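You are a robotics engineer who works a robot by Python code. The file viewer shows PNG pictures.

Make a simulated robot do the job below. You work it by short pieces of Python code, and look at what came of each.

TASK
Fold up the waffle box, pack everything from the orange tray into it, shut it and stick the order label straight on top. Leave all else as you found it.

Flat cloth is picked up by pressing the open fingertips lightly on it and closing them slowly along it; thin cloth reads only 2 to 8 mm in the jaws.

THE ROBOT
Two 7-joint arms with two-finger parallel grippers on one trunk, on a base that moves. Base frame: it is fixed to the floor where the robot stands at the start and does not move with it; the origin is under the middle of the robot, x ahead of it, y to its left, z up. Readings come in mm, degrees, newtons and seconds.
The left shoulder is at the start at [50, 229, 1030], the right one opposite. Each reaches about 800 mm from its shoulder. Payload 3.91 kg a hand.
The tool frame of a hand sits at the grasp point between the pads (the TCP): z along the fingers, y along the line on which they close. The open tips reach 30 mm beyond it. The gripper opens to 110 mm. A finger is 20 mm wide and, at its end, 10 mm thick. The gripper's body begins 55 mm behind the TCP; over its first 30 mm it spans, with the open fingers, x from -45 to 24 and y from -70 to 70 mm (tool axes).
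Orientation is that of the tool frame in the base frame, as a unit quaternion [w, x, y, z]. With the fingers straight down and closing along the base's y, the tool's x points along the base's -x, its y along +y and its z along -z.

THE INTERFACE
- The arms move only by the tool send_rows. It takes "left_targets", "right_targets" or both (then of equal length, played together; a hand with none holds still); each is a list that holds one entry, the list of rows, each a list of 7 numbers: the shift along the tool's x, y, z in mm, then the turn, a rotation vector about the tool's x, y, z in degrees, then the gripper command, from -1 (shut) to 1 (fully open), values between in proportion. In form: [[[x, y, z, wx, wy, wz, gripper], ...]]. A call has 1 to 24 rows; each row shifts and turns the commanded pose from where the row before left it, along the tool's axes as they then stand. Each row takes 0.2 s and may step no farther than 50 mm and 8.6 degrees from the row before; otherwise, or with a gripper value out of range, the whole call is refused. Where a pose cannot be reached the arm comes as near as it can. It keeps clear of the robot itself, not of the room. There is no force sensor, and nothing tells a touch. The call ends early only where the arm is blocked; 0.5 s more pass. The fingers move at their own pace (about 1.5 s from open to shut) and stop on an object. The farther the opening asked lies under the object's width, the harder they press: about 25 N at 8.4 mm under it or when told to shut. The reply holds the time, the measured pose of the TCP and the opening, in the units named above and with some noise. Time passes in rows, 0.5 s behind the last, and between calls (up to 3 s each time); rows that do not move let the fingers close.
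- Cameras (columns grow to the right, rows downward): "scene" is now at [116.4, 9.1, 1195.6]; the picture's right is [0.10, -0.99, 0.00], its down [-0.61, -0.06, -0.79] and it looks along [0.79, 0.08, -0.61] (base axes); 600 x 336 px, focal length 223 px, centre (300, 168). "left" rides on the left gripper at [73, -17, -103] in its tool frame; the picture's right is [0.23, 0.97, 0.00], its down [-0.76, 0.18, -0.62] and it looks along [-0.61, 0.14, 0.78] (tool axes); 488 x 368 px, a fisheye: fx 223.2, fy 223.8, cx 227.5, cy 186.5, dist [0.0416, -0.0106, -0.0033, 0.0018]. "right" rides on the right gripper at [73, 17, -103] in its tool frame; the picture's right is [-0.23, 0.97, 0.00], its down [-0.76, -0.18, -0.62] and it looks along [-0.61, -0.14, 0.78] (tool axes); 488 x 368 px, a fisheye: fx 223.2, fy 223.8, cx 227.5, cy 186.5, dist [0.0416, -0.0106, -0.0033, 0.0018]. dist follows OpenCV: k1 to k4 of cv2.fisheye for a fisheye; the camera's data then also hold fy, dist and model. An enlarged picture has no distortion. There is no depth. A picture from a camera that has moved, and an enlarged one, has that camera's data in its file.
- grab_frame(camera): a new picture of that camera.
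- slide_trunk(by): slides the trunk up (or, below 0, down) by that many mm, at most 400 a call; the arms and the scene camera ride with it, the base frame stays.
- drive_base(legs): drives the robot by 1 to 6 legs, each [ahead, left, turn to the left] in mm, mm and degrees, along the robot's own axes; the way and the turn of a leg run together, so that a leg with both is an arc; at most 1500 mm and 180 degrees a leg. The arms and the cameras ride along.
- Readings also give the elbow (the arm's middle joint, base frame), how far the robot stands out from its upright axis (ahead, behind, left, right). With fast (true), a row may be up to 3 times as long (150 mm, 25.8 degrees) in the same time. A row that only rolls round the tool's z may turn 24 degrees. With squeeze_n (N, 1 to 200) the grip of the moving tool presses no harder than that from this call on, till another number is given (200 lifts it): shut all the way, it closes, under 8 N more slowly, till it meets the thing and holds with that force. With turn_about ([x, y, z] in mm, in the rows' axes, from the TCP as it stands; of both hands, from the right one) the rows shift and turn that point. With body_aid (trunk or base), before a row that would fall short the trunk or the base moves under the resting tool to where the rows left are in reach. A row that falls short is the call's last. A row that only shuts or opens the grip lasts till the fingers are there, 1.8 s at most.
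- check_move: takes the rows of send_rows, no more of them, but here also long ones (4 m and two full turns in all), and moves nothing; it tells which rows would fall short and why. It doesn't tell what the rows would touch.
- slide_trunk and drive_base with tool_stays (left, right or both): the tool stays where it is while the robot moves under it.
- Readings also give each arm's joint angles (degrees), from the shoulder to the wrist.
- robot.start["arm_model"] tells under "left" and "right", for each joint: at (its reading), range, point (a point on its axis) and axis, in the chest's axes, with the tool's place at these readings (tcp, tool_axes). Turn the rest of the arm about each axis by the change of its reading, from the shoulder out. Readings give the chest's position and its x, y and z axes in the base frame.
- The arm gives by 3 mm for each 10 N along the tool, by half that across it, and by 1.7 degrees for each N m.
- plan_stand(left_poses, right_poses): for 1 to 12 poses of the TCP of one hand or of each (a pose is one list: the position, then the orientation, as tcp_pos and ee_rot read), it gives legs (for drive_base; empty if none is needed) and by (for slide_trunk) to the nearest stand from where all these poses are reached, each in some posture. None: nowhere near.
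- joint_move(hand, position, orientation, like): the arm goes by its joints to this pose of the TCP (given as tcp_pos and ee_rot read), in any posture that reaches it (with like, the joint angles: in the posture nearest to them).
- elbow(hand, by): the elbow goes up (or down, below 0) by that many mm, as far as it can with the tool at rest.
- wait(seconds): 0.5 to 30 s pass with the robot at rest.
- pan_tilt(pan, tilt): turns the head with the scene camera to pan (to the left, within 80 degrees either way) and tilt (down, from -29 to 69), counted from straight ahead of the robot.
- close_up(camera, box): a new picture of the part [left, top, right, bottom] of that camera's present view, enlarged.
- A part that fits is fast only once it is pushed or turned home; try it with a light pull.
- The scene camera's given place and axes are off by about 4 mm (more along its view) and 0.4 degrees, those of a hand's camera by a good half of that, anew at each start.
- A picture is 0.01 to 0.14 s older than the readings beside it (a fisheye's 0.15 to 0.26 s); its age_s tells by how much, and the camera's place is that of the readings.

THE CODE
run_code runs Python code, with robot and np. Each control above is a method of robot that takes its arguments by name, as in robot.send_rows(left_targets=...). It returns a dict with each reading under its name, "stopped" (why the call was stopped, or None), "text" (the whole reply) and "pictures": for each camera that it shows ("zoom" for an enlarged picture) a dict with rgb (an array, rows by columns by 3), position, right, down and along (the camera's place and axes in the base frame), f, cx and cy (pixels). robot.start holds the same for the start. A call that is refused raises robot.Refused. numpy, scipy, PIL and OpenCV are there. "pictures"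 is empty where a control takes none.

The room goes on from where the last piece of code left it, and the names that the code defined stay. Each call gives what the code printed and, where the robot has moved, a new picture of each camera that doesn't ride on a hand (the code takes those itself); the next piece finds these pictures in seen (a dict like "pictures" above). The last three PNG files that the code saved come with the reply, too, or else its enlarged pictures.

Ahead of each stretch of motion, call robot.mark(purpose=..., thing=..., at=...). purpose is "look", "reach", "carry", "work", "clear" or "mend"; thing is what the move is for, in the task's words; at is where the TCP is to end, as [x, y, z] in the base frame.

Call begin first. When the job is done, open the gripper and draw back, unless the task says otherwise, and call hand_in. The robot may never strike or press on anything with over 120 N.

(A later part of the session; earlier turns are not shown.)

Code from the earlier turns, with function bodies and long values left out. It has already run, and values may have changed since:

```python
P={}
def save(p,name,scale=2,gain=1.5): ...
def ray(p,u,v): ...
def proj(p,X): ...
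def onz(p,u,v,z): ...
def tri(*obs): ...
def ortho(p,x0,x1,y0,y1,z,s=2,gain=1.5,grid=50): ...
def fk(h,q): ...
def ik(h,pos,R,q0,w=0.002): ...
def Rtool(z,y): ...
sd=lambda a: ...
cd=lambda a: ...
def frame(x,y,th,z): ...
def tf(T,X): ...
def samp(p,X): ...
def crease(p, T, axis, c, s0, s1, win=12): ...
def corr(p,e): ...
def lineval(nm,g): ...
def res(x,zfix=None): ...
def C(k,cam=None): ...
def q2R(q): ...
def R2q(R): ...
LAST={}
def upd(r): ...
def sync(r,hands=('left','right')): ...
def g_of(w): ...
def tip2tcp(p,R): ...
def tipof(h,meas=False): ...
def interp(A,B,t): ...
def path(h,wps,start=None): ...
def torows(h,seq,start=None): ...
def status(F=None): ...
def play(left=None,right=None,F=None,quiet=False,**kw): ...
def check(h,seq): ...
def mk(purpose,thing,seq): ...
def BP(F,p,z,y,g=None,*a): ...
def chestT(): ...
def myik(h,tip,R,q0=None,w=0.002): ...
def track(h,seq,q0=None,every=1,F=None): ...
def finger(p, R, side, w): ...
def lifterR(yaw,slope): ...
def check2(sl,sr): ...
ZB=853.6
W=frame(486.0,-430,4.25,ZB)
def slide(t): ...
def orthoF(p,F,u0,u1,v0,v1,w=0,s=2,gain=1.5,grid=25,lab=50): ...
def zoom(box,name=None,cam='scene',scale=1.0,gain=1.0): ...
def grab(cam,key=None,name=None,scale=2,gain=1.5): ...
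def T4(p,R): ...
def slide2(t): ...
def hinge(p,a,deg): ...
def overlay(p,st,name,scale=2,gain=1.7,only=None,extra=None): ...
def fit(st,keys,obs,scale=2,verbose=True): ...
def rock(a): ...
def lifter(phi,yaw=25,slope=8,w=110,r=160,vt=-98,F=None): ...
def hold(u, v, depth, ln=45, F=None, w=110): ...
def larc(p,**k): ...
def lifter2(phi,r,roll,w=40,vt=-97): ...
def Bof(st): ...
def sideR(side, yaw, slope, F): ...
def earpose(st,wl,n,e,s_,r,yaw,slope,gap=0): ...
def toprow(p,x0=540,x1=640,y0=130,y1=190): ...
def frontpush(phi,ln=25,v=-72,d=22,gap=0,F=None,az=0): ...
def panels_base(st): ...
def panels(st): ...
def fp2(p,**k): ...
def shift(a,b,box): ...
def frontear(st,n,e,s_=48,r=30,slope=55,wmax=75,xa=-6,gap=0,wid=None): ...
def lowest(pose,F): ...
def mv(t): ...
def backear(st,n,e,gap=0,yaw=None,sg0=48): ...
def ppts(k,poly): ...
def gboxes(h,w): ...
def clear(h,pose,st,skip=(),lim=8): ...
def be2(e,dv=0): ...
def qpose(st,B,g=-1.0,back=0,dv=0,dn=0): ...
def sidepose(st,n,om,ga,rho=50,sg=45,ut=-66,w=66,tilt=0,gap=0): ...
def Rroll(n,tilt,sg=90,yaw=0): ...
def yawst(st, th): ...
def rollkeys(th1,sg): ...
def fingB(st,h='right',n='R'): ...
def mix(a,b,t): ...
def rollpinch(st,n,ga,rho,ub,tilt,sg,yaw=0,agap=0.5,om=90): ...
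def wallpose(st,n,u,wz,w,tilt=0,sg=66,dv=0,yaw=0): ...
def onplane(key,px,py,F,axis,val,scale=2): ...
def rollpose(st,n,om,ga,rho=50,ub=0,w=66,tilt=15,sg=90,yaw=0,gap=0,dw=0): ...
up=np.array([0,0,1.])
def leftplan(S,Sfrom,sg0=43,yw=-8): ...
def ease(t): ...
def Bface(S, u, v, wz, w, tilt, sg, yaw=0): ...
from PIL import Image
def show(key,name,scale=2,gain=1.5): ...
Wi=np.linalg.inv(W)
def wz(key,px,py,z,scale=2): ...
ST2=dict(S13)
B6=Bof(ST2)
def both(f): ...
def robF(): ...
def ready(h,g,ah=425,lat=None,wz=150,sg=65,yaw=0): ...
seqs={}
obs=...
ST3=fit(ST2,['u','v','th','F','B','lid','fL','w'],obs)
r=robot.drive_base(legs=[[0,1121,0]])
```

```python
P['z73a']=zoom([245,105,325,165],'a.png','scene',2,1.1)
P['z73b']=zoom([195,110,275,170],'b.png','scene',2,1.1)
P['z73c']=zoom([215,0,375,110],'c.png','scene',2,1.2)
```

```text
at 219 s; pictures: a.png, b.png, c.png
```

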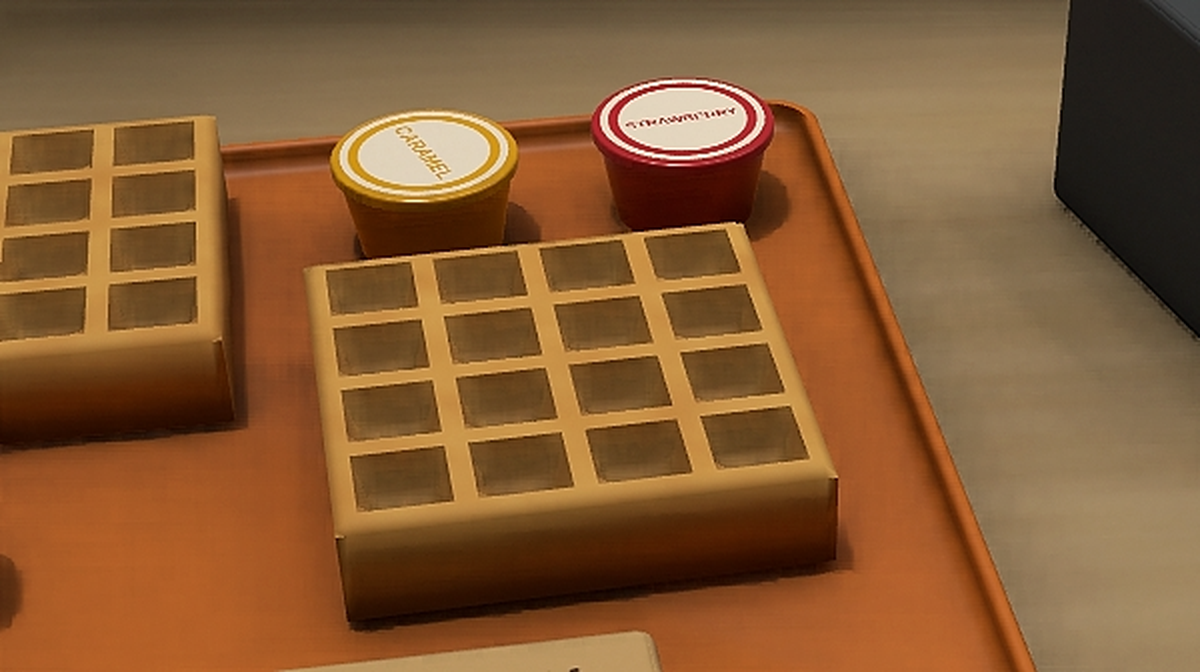

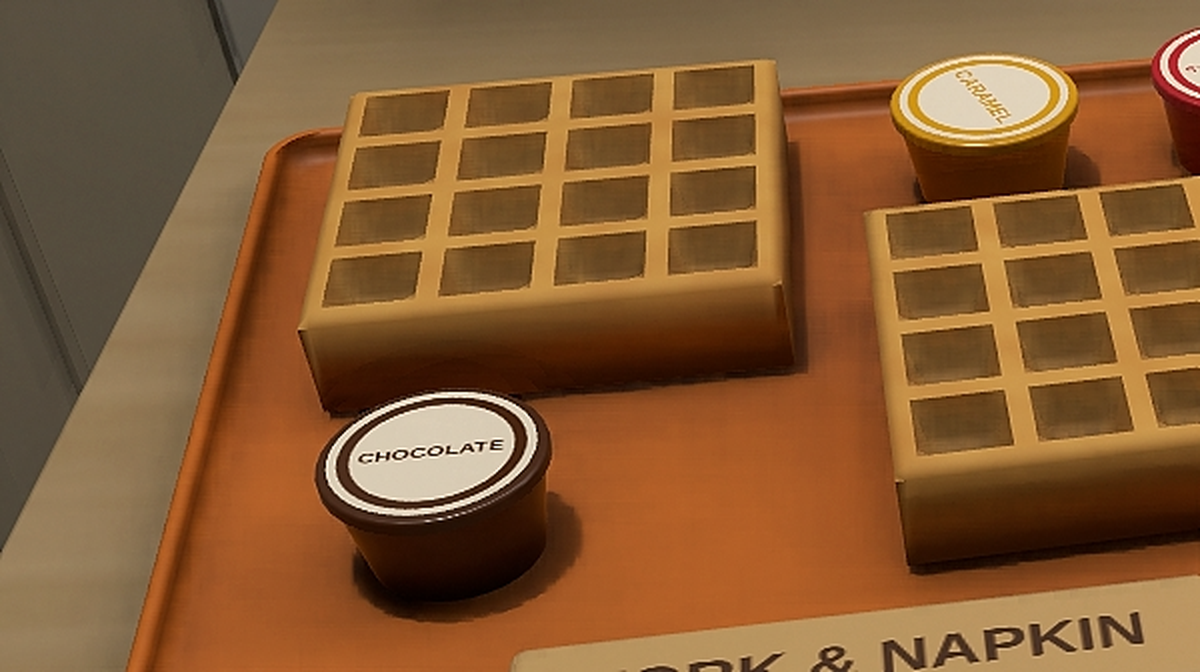

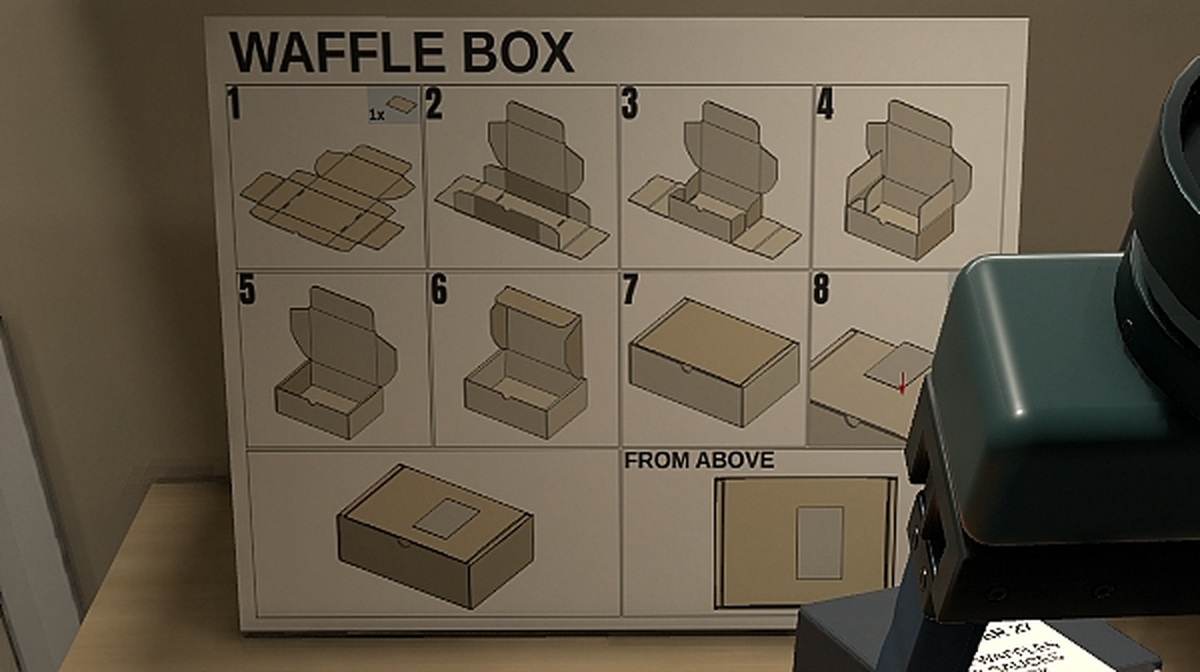

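```python
P['zr73']=zoom([285,45,435,175],'a.png','right',2,1.0)
P['zl73']=zoom([45,45,215,185],'b.png','left',2,1.0)
```

```text
at 219 s; pictures: a.png, b.png
```

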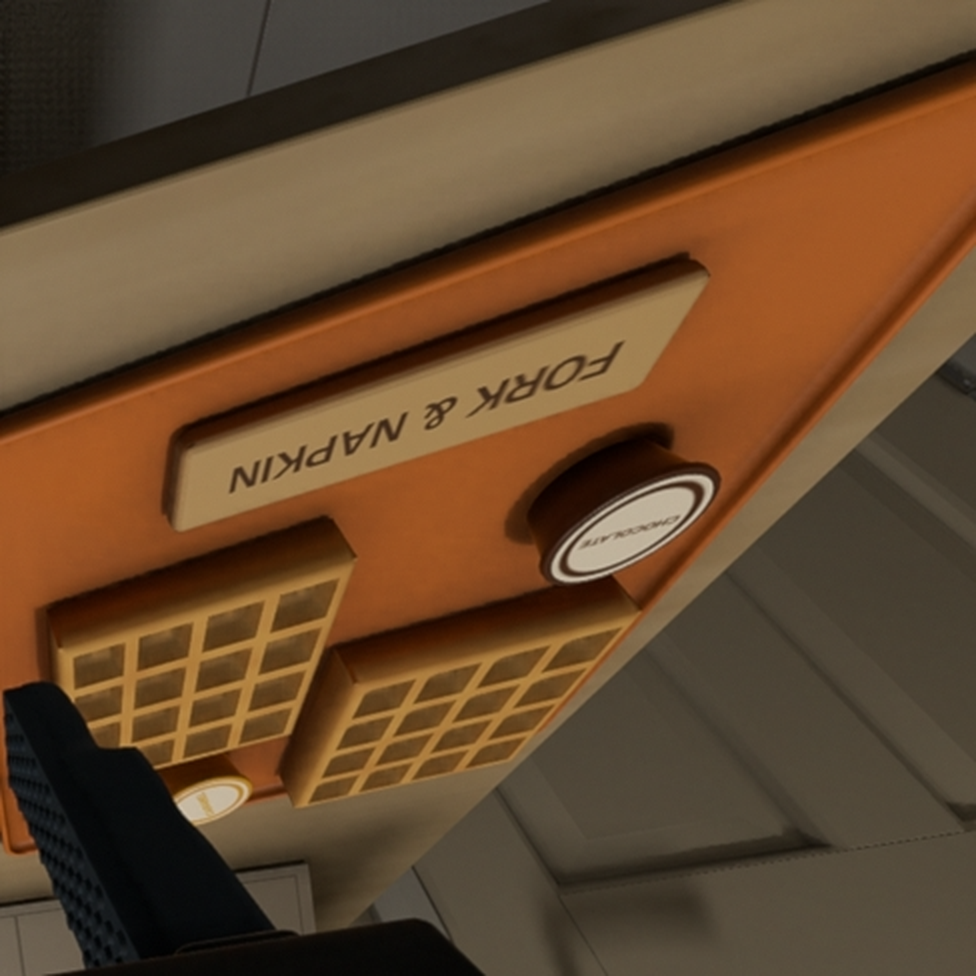

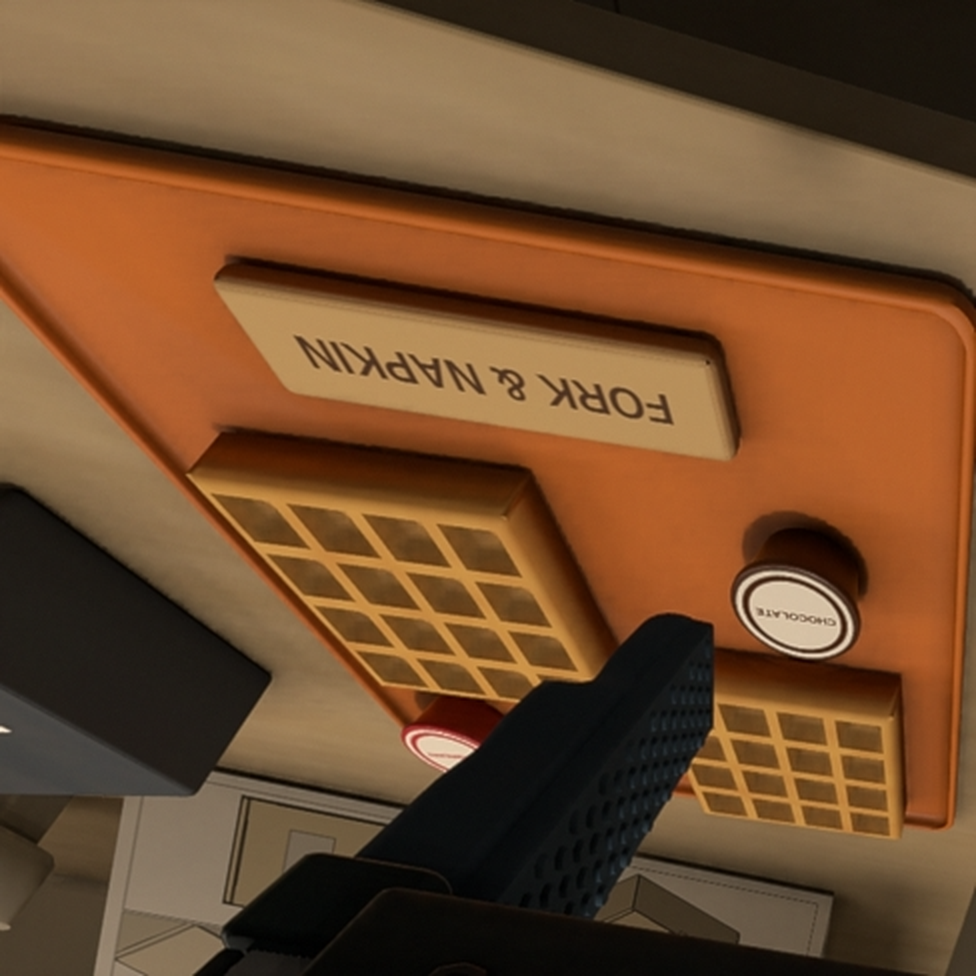

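```python
def T3(*obs,F=None,scale=2):
    A=np.zeros((3,3)); b=np.zeros(3); rs=[]
    for k,px,py in obs:
        o,d=ray(C(k),(px+.5)/scale-.5,(py+.5)/scale-.5); M=np.eye(3)-np.outer(d,d); A+=M; b+=M@o; rs.append((M,o))
    X=np.linalg.solve(A,b); e=[round(float(np.linalg.norm(M@(X-o))),1) for M,o in rs]
    return np.round(tf(np.linalg.inv(W if F is None else F),X),1),e
pts={
'w1 FL top':[('z73a',337,537),('zr73',356,556),('zl73',503,516)],
'w1 FL bot':[('z73a',348,622),('zr73',331,517),('zl73',529,469)],
'w1 FR top':[('z73a',837,477),('zr73',57,647),('zl73',187,474)],
'w1 FR bot':[('z73a',836,560),('zr73',48,611),('zl73',222,431)],
'w1 BL top':[('z73a',306,268),('zr73',290,733),('zl73',588,682)],
'w1 BR top':[('z73a',743,223),('zl73',381,683)],
'w1 pocket FL':[('z73a',356,512),('zr73',338,580),('zl73',487,535)],
'w2 FL top':[('z73b',299,331),('zr73',641,613),('zl73',893,712)],
'w2 FL bot':[('z73b',324,411),('zr73',612,576),('zl73',900,673)],
'w2 FR top':[('z73b',780,285),('zr73',357,682)],
'w2 FR bot':[('z73b',793,364),('zr73',336,649)],
'w2 BR top':[('z73b',773,60),('zr73',300,807),('zl73',704,812)],
'w2 BL top':[('z73b',353,95),('zr73',521,756),('zl73',897,838)],
'choc':[('z73b',431,452),('zr73',631,531),('zl73',796,616)],
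'pack FL':[('z73',375,527),('zr73',709,268),('zl73',711,362)],
'pack BL':[('z73',380,459),('zr73',633,389),('zl73',731,460)],
'pack BR':[('z73',797,412),('zr73',178,531),('zl73',291,392)],
'pack FR':[('z73',812,474),('zr73',184,450),('zl73',216,278)],
'pack FL bot':[('z73',380,546),('zr73',688,256),('zl73',719,335)],
'caramel':[('z73a',424,153),('zr73',209,801)],
}
TP={}
for k,o in pts.items(): TP[k]=T3(*o); print(k,*TP[k])
```

```text
w1 FL top [ 115.  1250.4   26.6] [0.8, 0.7, 1.1]
w1 FL bot [ 114.9 1250.6    4.1] [0.9, 1.2, 1.9]
w1 FR top [ 128.6 1146.7   25.7] [1.1, 0.7, 1.1]
w1 FR bot [ 127.8 1147.3    5. ] [0.2, 1.4, 1.5]
w1 BL top [ 202.2 1257.4   33.1] [5.3, 5.7, 8.7]
w1 BR top [ 230.3 1160.    26.6] [1.2, 1.2]
w1 pocket FL [ 120.3 1245.5   30.3] [1.6, 1.3, 0.8]
w2 FL top [ 179.7 1384.1   26.3] [0.5, 2.5, 2.9]
w2 FL bot [ 178.5 1383.7    5.7] [0.6, 2.3, 2.7]
w2 FR top [ 190.7 1280.9   26.7] [0.2, 0.2]
w2 FR bot [ 192.3 1281.3    4.5] [0.6, 0.6]
w2 BR top [ 291.1 1291.1   28.6] [0.5, 1.3, 1.6]
w2 BL top [ 276.9 1392.6   30.4] [0.9, 0.9, 1.5]
choc [ 130.4 1346.2   28.4] [0.2, 1.2, 1.4]
pack FL [  52.6 1322.1   11.9] [0.6, 0.2, 0.6]
pack BL [  84.  1324.7   12.8] [0.9, 1.3, 1.5]
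pack BR [  97.  1189.    13.1] [0.5, 0.7, 1.1]
pack FR [  66.9 1185.2   11.1] [1.0, 0.9, 1.8]
pack FL bot [  52.  1322.     3.2] [1.3, 1.3, 2.3]
caramel [ 266.2 1236.6   29.8] [0.2, 0.2]
at 219 s; pictures: none, as the robot has not moved
```

```python
def wzz(key,px,py,w,F=None): 
    F=W if F is None else F
    return onplane(key,px,py,F,2,w)
for nm,k,c,l,r_ in [('straw','z73a',(682,119),(590,128),(775,117)),('caramel','z73a',(424,153),(331,162),(519,151)),('choc','z73b',(431,452),(315,475),(552,446))]:
    a,b=wzz(k,*l,27.5),wzz(k,*r_,27.5); print(nm,np.round(wzz(k,*c,29),1),np.round((a+b)/2,1),round(np.linalg.norm(a-b),1))
print('straw left cam',wzz('zl73',452,753,29))
def gp(F,u,v,wz_,w,sg=72,yaw=0,tilt=0,fwd=0):
    R=Rroll('L',tilt,sg,yaw); p=np.array([u+fwd*cd(yaw),v+fwd*sd(yaw),wz_])
    return (tf(F,p),F[:3,:3]@R,g_of(w) if w>0 else -1.0)
WF2=(236.9,1338.5,6.65); WF1=(173.2,1205.3,7.3)
hl=gp(W,WF2[0],WF2[1],52,110,72,WF2[2],fwd=-6); hr=gp(W,277,1170,55,58,66,7,fwd=-8)
sl=path('left',[gp(W,150,1365,115,110,70,5)+(40,6),hl+(28,6)]); sr=path('right',[gp(W,170,1135,130,62,66,6)+(40,6),hr+(28,6)])
print(len(sl),len(sr)); check2(sl,sr); track('left',sl,every=3); track('right',sr,every=3)
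```

```text
straw [ 280.7 1171.9   29. ] [ 281.6 1171.6   27.5] 47.3
caramel [ 268.1 1236.8   29. ] [ 269.1 1236.6   27.5] 46.6
choc [ 129.9 1346.1   29. ] [ 129.  1345.6   27.5] 46.9
straw left cam [ 274.22 1173.62   29.  ]
8 10
every row is in reach
0 0.0 [ 141   50 -119  116  -77   77 -119] elb [-215 1652  336] wr [ -41 1407  342]
3 0.0 [ 128   32 -118   89  -75   74 -123] elb [-135 1573  337] wr [  75 1358  322]
6 0.0 [ 118   22 -119   72  -75   71 -128] elb [ -92 1525  304] wr [ 141 1337  276]
7 0.0 [ 114   18 -118   65  -74   71 -131] elb [ -79 1506  289] wr [ 163 1330  261]
0 0.0 [ 113   38  -83  113  -89   95 -107] elb [-128  792  278] wr [ -48 1074  347]
3 0.0 [ 109   25  -86   89  -94   89 -121] elb [-89 854 269] wr [  49 1113  335]
6 0.0 [ 104   14  -89   69  -97   83 -132] elb [-66 909 249] wr [ 121 1139  301]
9 0.0 [  98    2  -90   45  -98   77 -144] elb [-55 973 222] wr [ 180 1158  256]
at 219 s; pictures: scene
```

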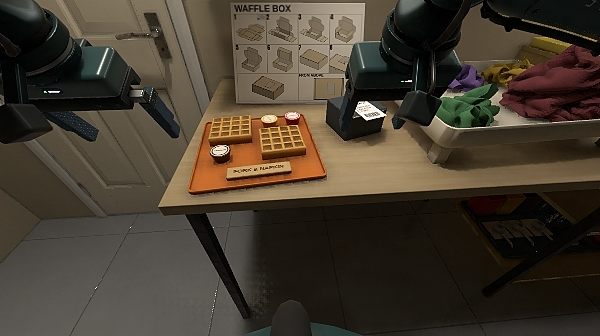

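```python
mk('reach','waffle and sauce cup',sl); play(left=sl+[sl[-1]]*3,right=sr+[sr[-1]],F=W)
grab('left','l74','a.png',2,1.1); grab('right','r74','b.png',2,1.1)
```

```text
left tip [ 229.3 1337.2   52.7] meas-cmd [-1.7 -0.6  0.7] rot [0.2 0.1 0.2] w 109.8 q [ 114   18 -118   65  -74   71 -131] elb [ 296 1066 1144]
right tip [ 268.1 1169.7   54.5] meas-cmd [-1.   0.7 -0.5] rot [-0.1  0.1 -0.2] w 58.0 q [  98    2  -89   45  -99   77 -144] elb [ 359  536 1074]
at 222 s; pictures: scene, a.png, b.png
```

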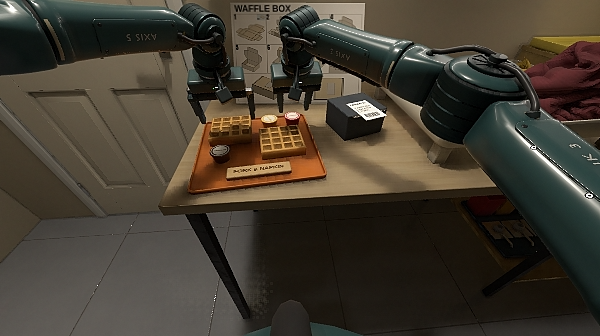

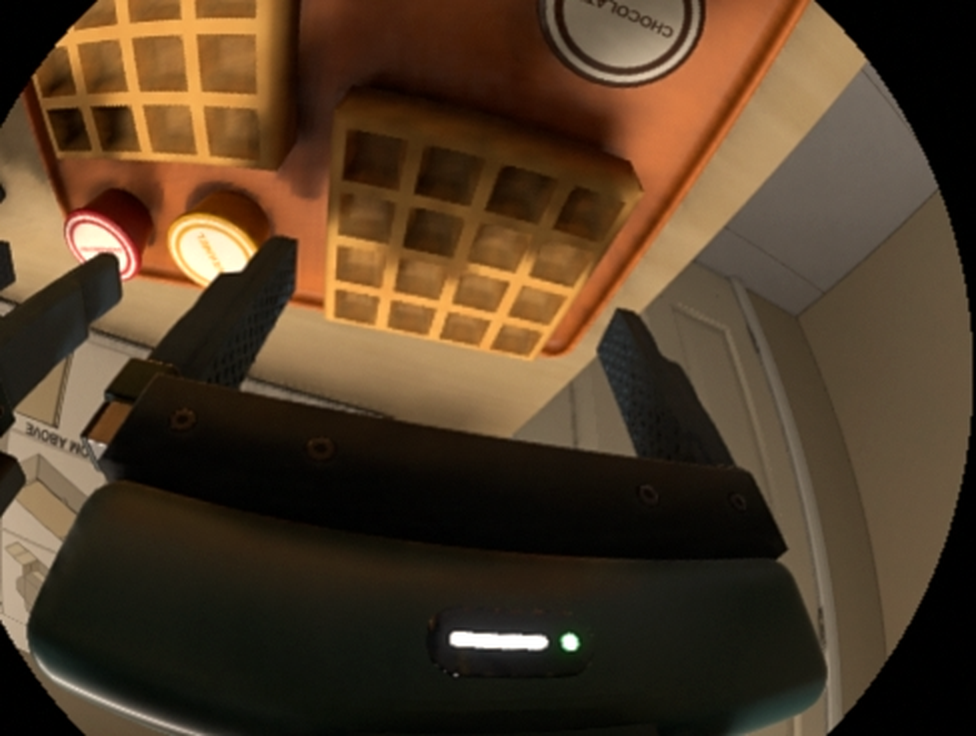

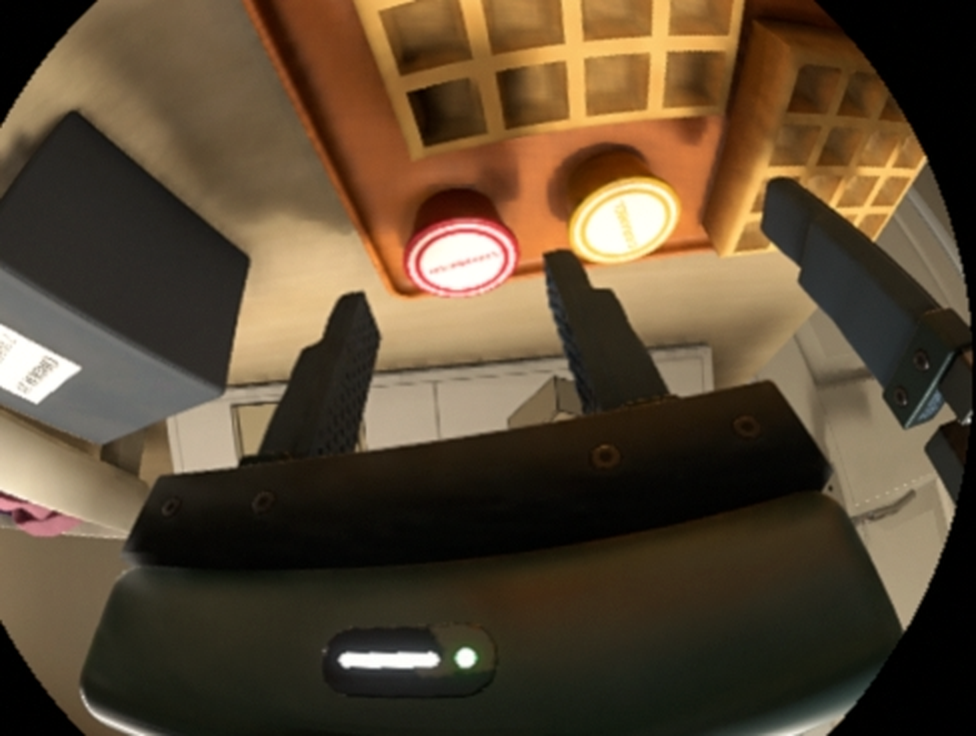

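```python
def toolF(h):
    p,R=tipof(h,True); T=np.eye(4); T[:3,:3]=R; T[:3,3]=p; return T
FWf=W@frame(WF2[0],WF2[1],WF2[2],0)
for nm,p_,w_ in [('FR',(336,107),26.5),('FL',(642,186),26.5),('BR',(326,318),26.5),('BL',(535,359),26.5),('R side',(329,200),26.5),('L side',(598,265),26.5),('FRbot',(351,88),4),('FLbot',(629,160),4)]:
    print(nm,np.round(wzz('l74',*p_,w_,FWf),1))
print('hand',np.round(tf(np.linalg.inv(FWf),tipof('left',True)[0]),1))
TL=toolF('left')
for p_ in [(297,240),(295,291),(617,309),(597,349)]: print('pad tip corner',np.round(onplane('l74',*p_,TL,2,0),1))
print('cup',np.round(wzz('r74',463,259,29),1),np.round(wzz('r74',405,262,28),1),np.round(wzz('r74',519,252,28),1),'caramel',np.round(wzz('r74',625,220,29),1))
TR=toolF('right')
for p_ in [(363,293),(381,336),(543,254),(548,298)]: print('pad tip corner',np.round(onplane('r74',*p_,TR,2,0),1))
print(T3(('r74',463,259),('z73a',682,119),('l74',102,242)))
from PIL import ImageDraw
def draw(key,lines,name,scale=2,gain=1.1):
    a=np.clip(P[key]['rgb'].astype(float)*gain,0,255).astype(np.uint8); im=Image.fromarray(a); im=im.resize((im.width*scale,im.height*scale),Image.LANCZOS); d=ImageDraw.Draw(im); c=C(key)
    for L in lines:
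        L=np.array(L); pts=[]
        for a_,b_ in zip(L[:-1],L[1:]):
            for t in np.linspace(0,1,12):
                x,y=np.ravel(proj(c,a_+(b_-a_)*t))[:2]; pts.append(((x+.5)*scale-.5,(y+.5)*scale-.5))
        d.line(pts,fill=(0,255,0),width=1)
    im.save(name)
def sqr(F,hu,hv,w): return [tf(F,np.array([a*hu,b*hv,w])) for a,b in [(-1,-1),(-1,1),(1,1),(1,-1),(-1,-1)]]
draw('l74',[sqr(FWf,52,52,26.5),sqr(FWf,52,52,4)],'a.png')
```

```text
FR [-53.9 -52.3  26.5]
FL [-53.2  50.7  26.5]
BR [ 51.5 -53.9  26.5]
BL [52.6 50.6 26.5]
R side [-16.9 -53.   26.5]
L side [-14.5  52.1  26.5]
FRbot [-51.6 -53.    4. ]
FLbot [-51.2  52.2   4. ]
hand [-7.7 -0.4 52.7]
pad tip corner [  9.  -57.4   0. ]
pad tip corner [-10.5 -57.2   0. ]
pad tip corner [ 8.5 55.9  0. ]
pad tip corner [-9.7 55.7  0. ]
cup [ 277.4 1171.2   29. ] [ 275.7 1149.    28. ] [ 278.2 1193.2   28. ] caramel [ 264.5 1233.6   29. ]
pad tip corner [  9.4 -32.7   0. ]
pad tip corner [ -8.6 -32.2   0. ]
pad tip corner [ 9.8 28.1  0. ]
pad tip corner [-6.6 27.7  0. ]
(array([ 279.3, 1171.9,   27.7]), [0.7, 1.8, 1.5])
at 222 s; pictures: a.png
```

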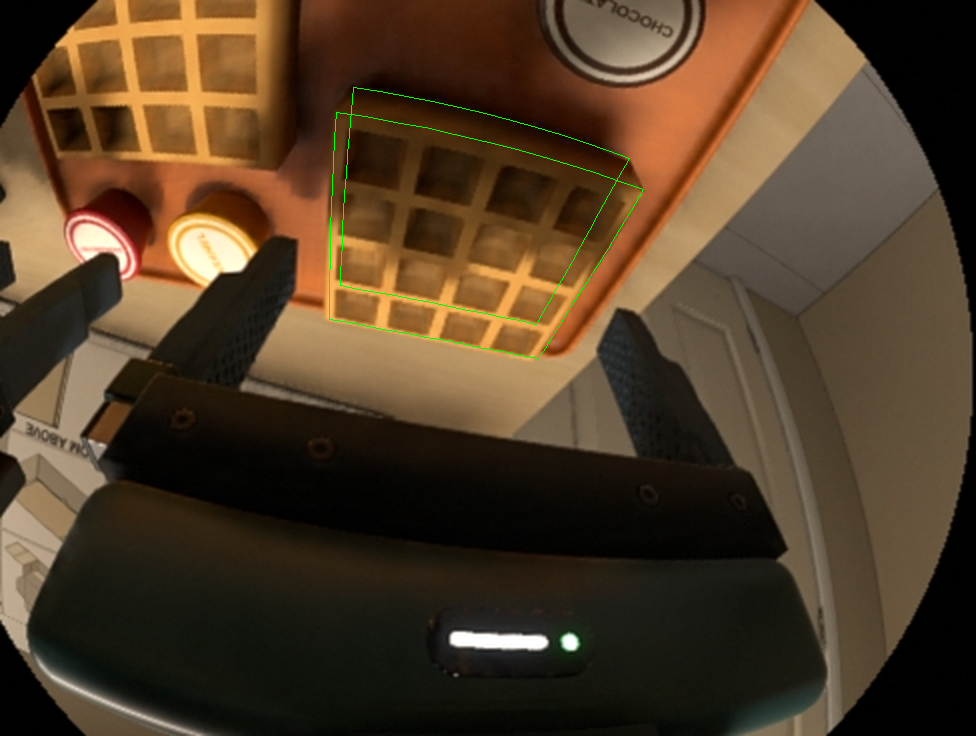

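```python
print(wzz('l74',660,232,6,FWf), wzz('l74',720,135,6,FWf))
dl=[gp(FWf,-1,0.9,36,110,72)+(18,5),gp(FWf,3,0.9,12,110,72)+(12,5),gp(FWf,3,0.9,12,100,72)+(12,5)]
dr=[gp(W,277,1172,36,58,66,7)+(20,5),gp(W,286.5,1173,12.5,58,66,7)+(13,5),gp(W,286.5,1173,12.5,43,66,7)+(13,5)]
sl=path('left',dl); sr=path('right',dr); print(len(sl),len(sr))
mk('reach','waffle and sauce cup',sl); play(left=sl+[sl[-1]],right=sr+[sr[-1]],F=W)
grab('left','l75','a.png',2,1.1); grab('right','r75','b.png',2,1.1)
```

```text
[-25.76  80.67   6.  ] [-76.23  79.24   6.  ]
5 5
left tip [ 238.6 1338.    14.5] meas-cmd [-1.2 -1.8  2.5] rot [0.2 0.1 0.2] w 104.7 q [ 110   18 -119   63  -76   67 -130] elb [ 303 1062 1124]
right tip [ 285.3 1173.2   12.1] meas-cmd [-1.2  0.2 -0.4] rot [-0.1  0.1 -0.2] w 45.6 q [  94   -2  -90   36 -100   72 -148] elb [ 362  559 1052]
at 224 s; pictures: scene, a.png, b.png
```

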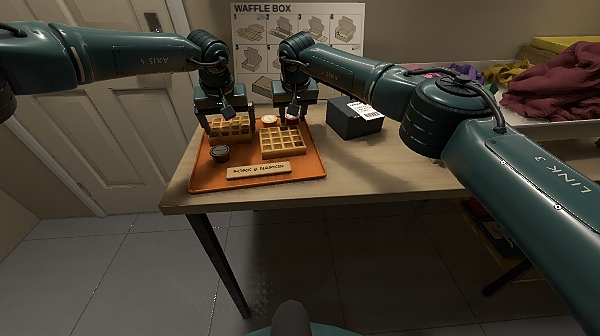

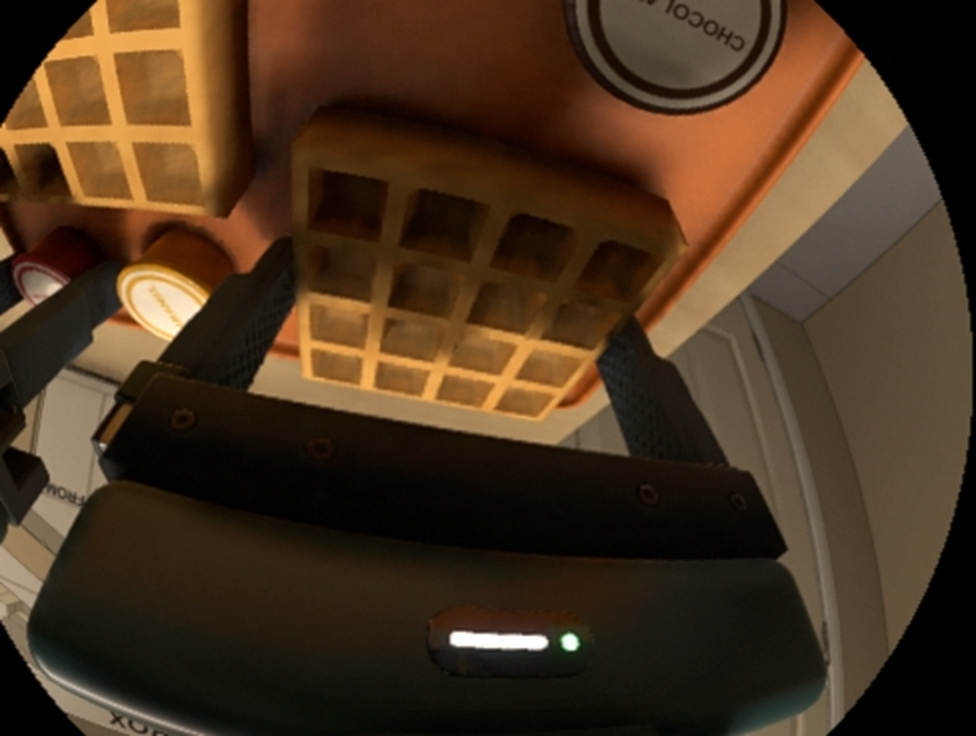

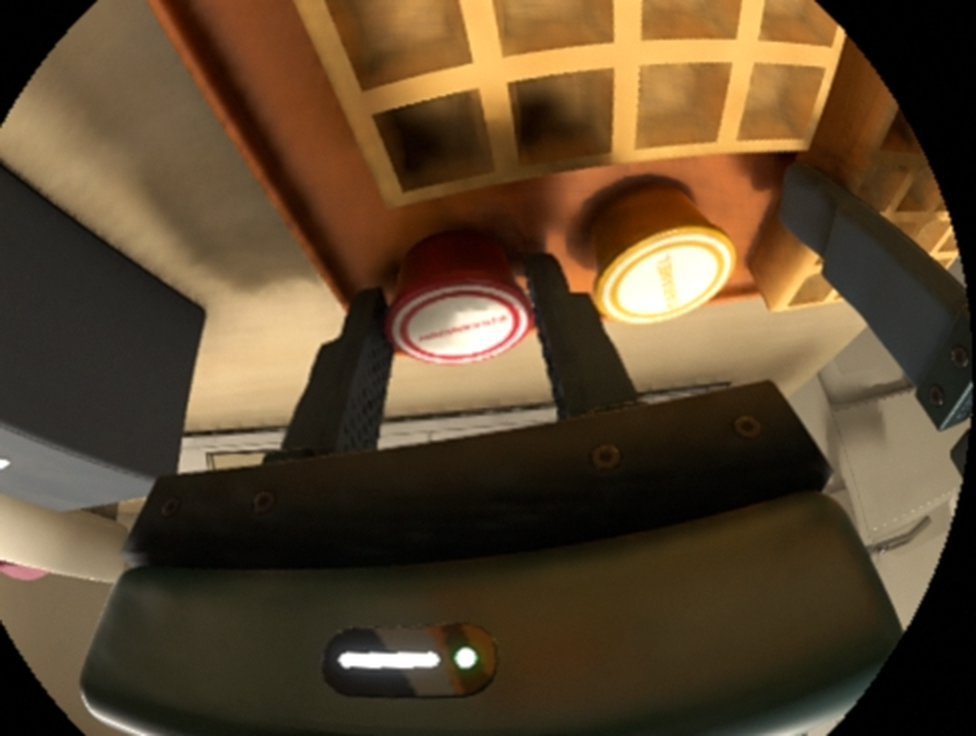

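```python
GL=dict(tipw=14.5-1.0,du=tf(np.linalg.inv(FWf),tipof('left',True)[0])[0])   # tip above the item's bottom, tip ahead of its centre
GRt=dict(tipw=12.1-1.0,du=6.5); print(GL,GRt)
def travel(h,g,sg,lat,ah=405,wz_=150,yaw=0):
    F=robF(); return (tf(F,np.array([ah,lat,wz_])),F[:3,:3]@Rroll('L',0,sg,yaw),g)
pl,Rl=tipof('left'); pr,Rr=tipof('right'); gl,gr=g_of(100),g_of(43)
uW=W[:3,0]; vW=W[:3,1]
sl=path('left',[(pl+up*10,Rl,gl,10,5),(pl+up*55-uW*12,Rl,gl,25,5),travel('left',gl,72,175)+(38,5)])
sr=path('right',[(pr+up*10,Rr,gr,10,5),(pr+up*55-uW*12,Rr,gr,25,5),(pr+up*110-uW*110-vW*45,Rr,gr,38,5),travel('right',gr,66,-180)+(38,5)])
print(len(sl),len(sr)); check2(sl,sr)
mk('carry','waffle and sauce cup',sl); play(left=sl+[sl[-1]],right=sr+[sr[-1]],F=W)
grab('left','l76','a.png',2,1.1); grab('right','r76','b.png',2,1.1)
P['z76']=zoom([180,90,400,200],'c.png','scene',2,1.2)
```

```text
{'tipw': 13.5, 'du': np.float64(1.589926515043544)} {'tipw': 11.1, 'du': 6.5}
10 13
every row is in reach
left tip [  -0.7 1368.3  149.7] meas-cmd [ 1.  -0.5 -0.3] rot [-0.2 -0.1 -0.2] w 104.7 q [ 143   46 -114  118  -68   81 -114] elb [ 155 1184 1207]
right tip [  -4.9 1014.   149.6] meas-cmd [ 0.2  0.2 -0.4] rot [ 0.2  0.1 -0. ] w 45.6 q [ 114   52  -80  124  -84   99 -107] elb [ 256  294 1114]
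at 227 s; pictures: scene, a.png, b.png, c.png
```

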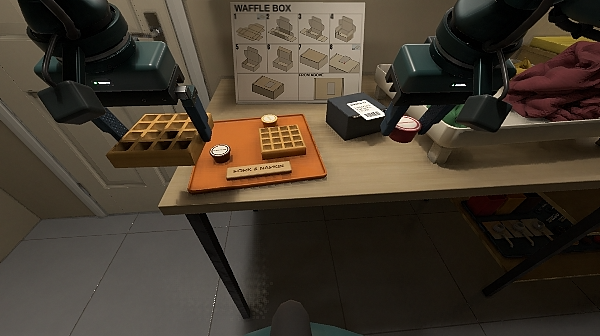

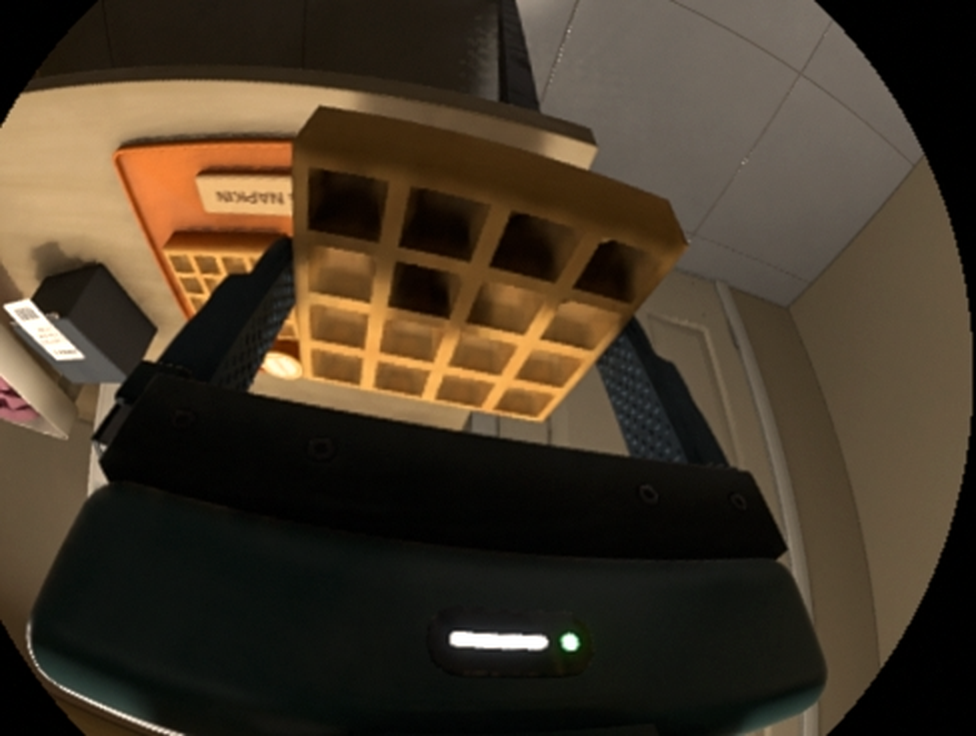

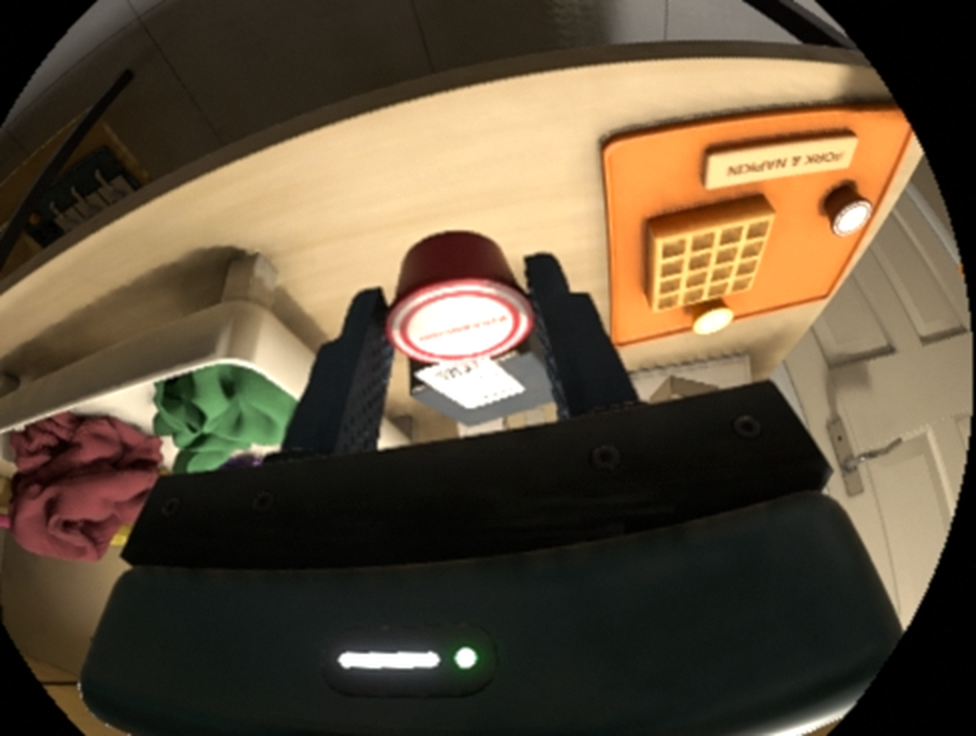

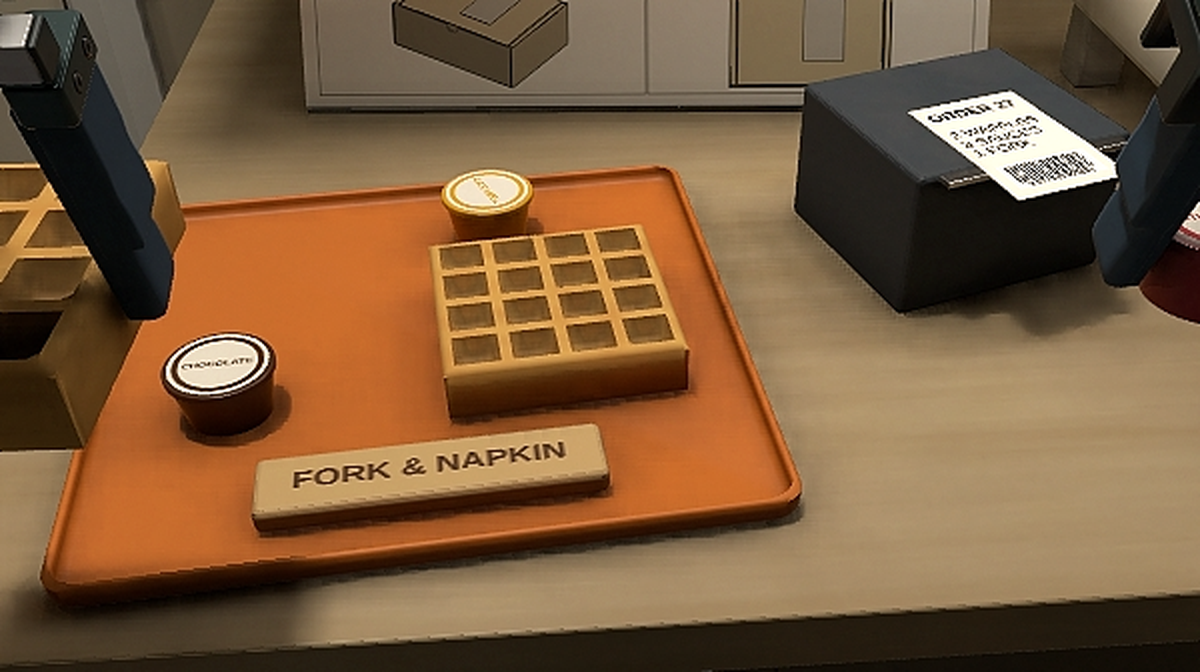

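```python
def goto(u,v,purpose,thing,h='left'):
    F=robF(); t=tf(np.linalg.inv(F),tf(W,np.array([u,v,0.])))
    p,R=tipof(h); at=p-30*R[:,2]+F[:3,:3]@np.array([t[0],t[1],0])
    robot.mark(purpose=purpose,thing=thing,at=[float(x) for x in at])
    r=robot.drive_base(legs=[[float(t[0]),float(t[1]),0.0]]); upd(r); sync(r)
    print(r['stopped'], r['robot x, y, heading'], r['time_s'], np.round(tf(Wi,np.array([*r['robot x, y, heading'][:2],ZB])),1), r['left_width'], r['right_width'])
goto(-420,165,'carry','waffle and sauce cup')
P['z77']=zoom([250,0,450,210],'a.png','scene',2,2.0); overlay('z77',ST3,'a.png',gain=2)
grab('right','r77','b.png',2,1.6); overlay('r77',ST3,'b.png',gain=1.6)
grab('left','l77','c.png',2,1.6)
```

```text
None [50.5, -294.3, 3.4] 236.1 [-424.2  167.6    0. ] 104.7 45.6
at 236 s; pictures: scene, a.png, b.png, c.png
```

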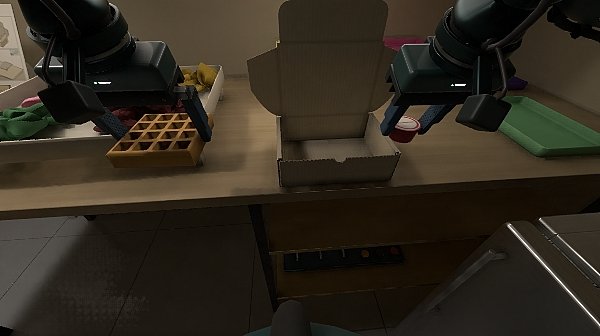

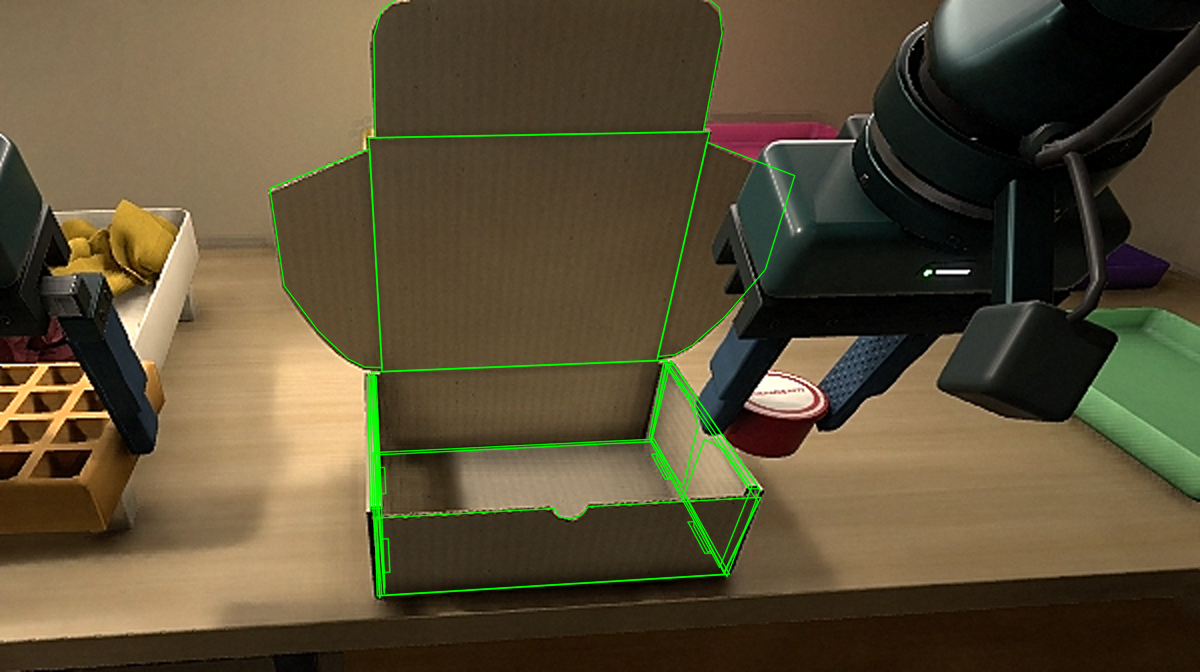

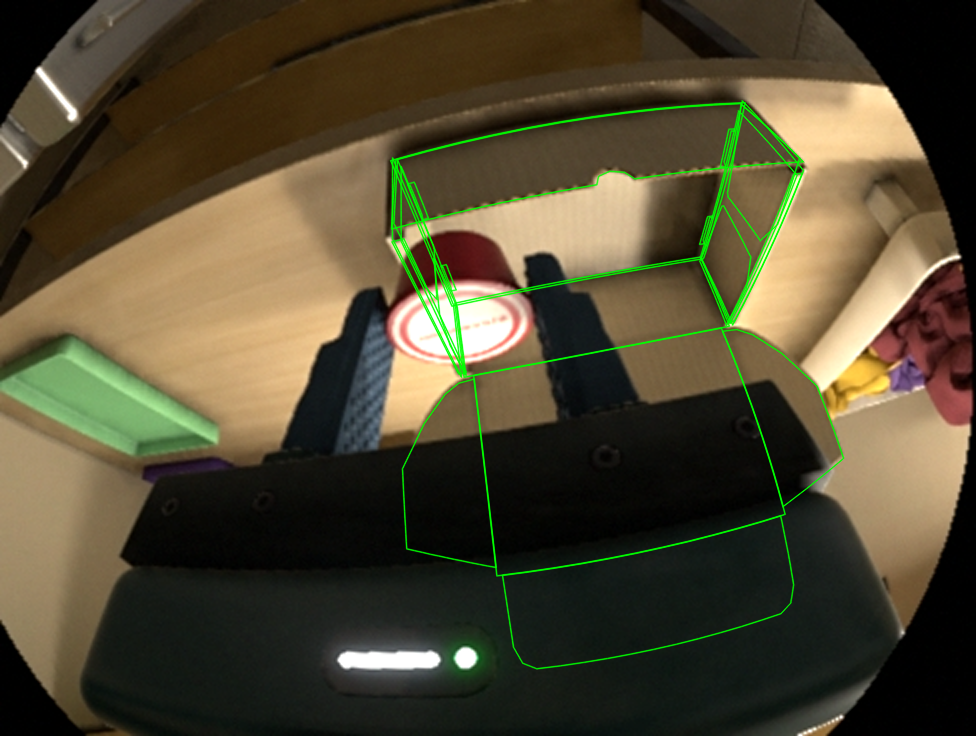

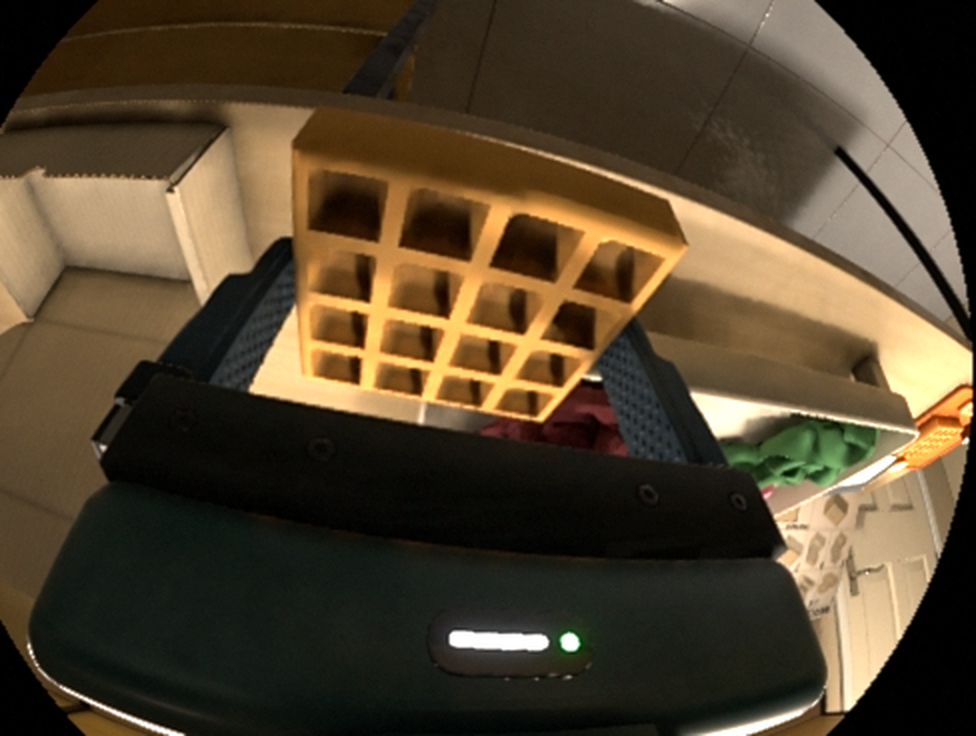

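```python
ST3.update(w=0); B7=Bof(ST3)
def place_cup(h,u,v,G,sg,g,F=B7,wb=0.0):
    ut=u+G['du']; wt=G['tipw']+wb+0.3
    a=path(h,[gp(F,ut-45,v,118,g,sg)+(38,6),gp(F,ut-8,v,88,g,sg)+(30,6),gp(F,ut-2,v,40,g,sg)+(26,6),gp(F,ut,v,wt+9,g,sg)+(20,6),gp(F,ut,v,wt,g,sg)+(6,6)])
    b=[gp(F,ut,v,wt,53,sg)]*2
    c=path(h,[gp(F,ut-5,v,wt+14,53,sg)+(15,6),gp(F,ut-22,v,95,53,sg)+(32,6)],start=b[-1])
    return a,b,c
a,b,c=place_cup('right',53,-63,GRt,66,43)
d=path('right',[travel('right',g_of(58),66,-235,ah=415)+(38,6)],start=c[-1])
sr=a+b+c+d; n1=len(a+b+c)
for s_ in sr: 
    c_=clear('right',s_,ST3,lim=5)
    if c_: print('R',c_)
ut=12+GL['du']; wt=GL['tipw']+0.0
l1=path('left',[gp(B7,-40,190,140,100,72)+(14,6)]); print(len(l1),n1,len(sr))
l1=[l1[0]]*0+l1
l2=path('left',[gp(B7,ut-8,50,122,100,72)+(32,6),gp(B7,ut-2,37,98,100,72)+(26,6)],start=l1[-1])
sl=[(tipof('left')[0],tipof('left')[1],g_of(100))]*(n1+1-len(l1))+l1+l2
print(len(sl)); 
m=max(len(sl),len(sr)); SL=sl+[sl[-1]]*(m-len(sl)); SR=sr+[sr[-1]]*(m-len(sr))
print([int(np.linalg.norm(x[0]-y[0])) for x,y in zip(SL,SR)])
k=len(a); check2(SL[:k],SR[:k])
mk('carry','sauce cup',a); play(left=SL[:k]+[SL[k-1]],right=SR[:k]+[SR[k-1]],F=B7)
grab('right','r78','b.png',2,1.6); P['z78']=zoom([260,80,420,200],'a.png','scene',2,2.0)
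```

```text
R ['sR/fin-:4.6', 'iR/fin-:4.6']
R ['sR/fin-:4.6', 'iR/fin-:4.6']
R ['sR/fin-:4.6', 'iR/fin-:4.6']
R ['sR/fin-:4.6', 'iR/fin-:4.6']
9 17 22
25
[352, 353, 357, 364, 373, 383, 389, 396, 403, 392, 382, 370, 358, 339, 318, 298, 280, 273, 253, 240, 235, 238, 219, 217, 216]
every row is in reach
left tip [-96.6 257.9 147.3] meas-cmd [ 0.7  0.2 -0.7] rot [-0.   0.1 -0.3] w 104.7 q [ 140   41 -113  115  -69   79 -114] elb [ 237  139 1212]
right tip [ 58.2 -63.5  10.4] meas-cmd [-1.3 -0.5 -1. ] rot [-0.1 -0.1 -0.1] w 45.6 q [  95   37  -91   92 -106   78 -124] elb [ 380 -676 1049]
at 239 s; pictures: scene, b.png, a.png
```

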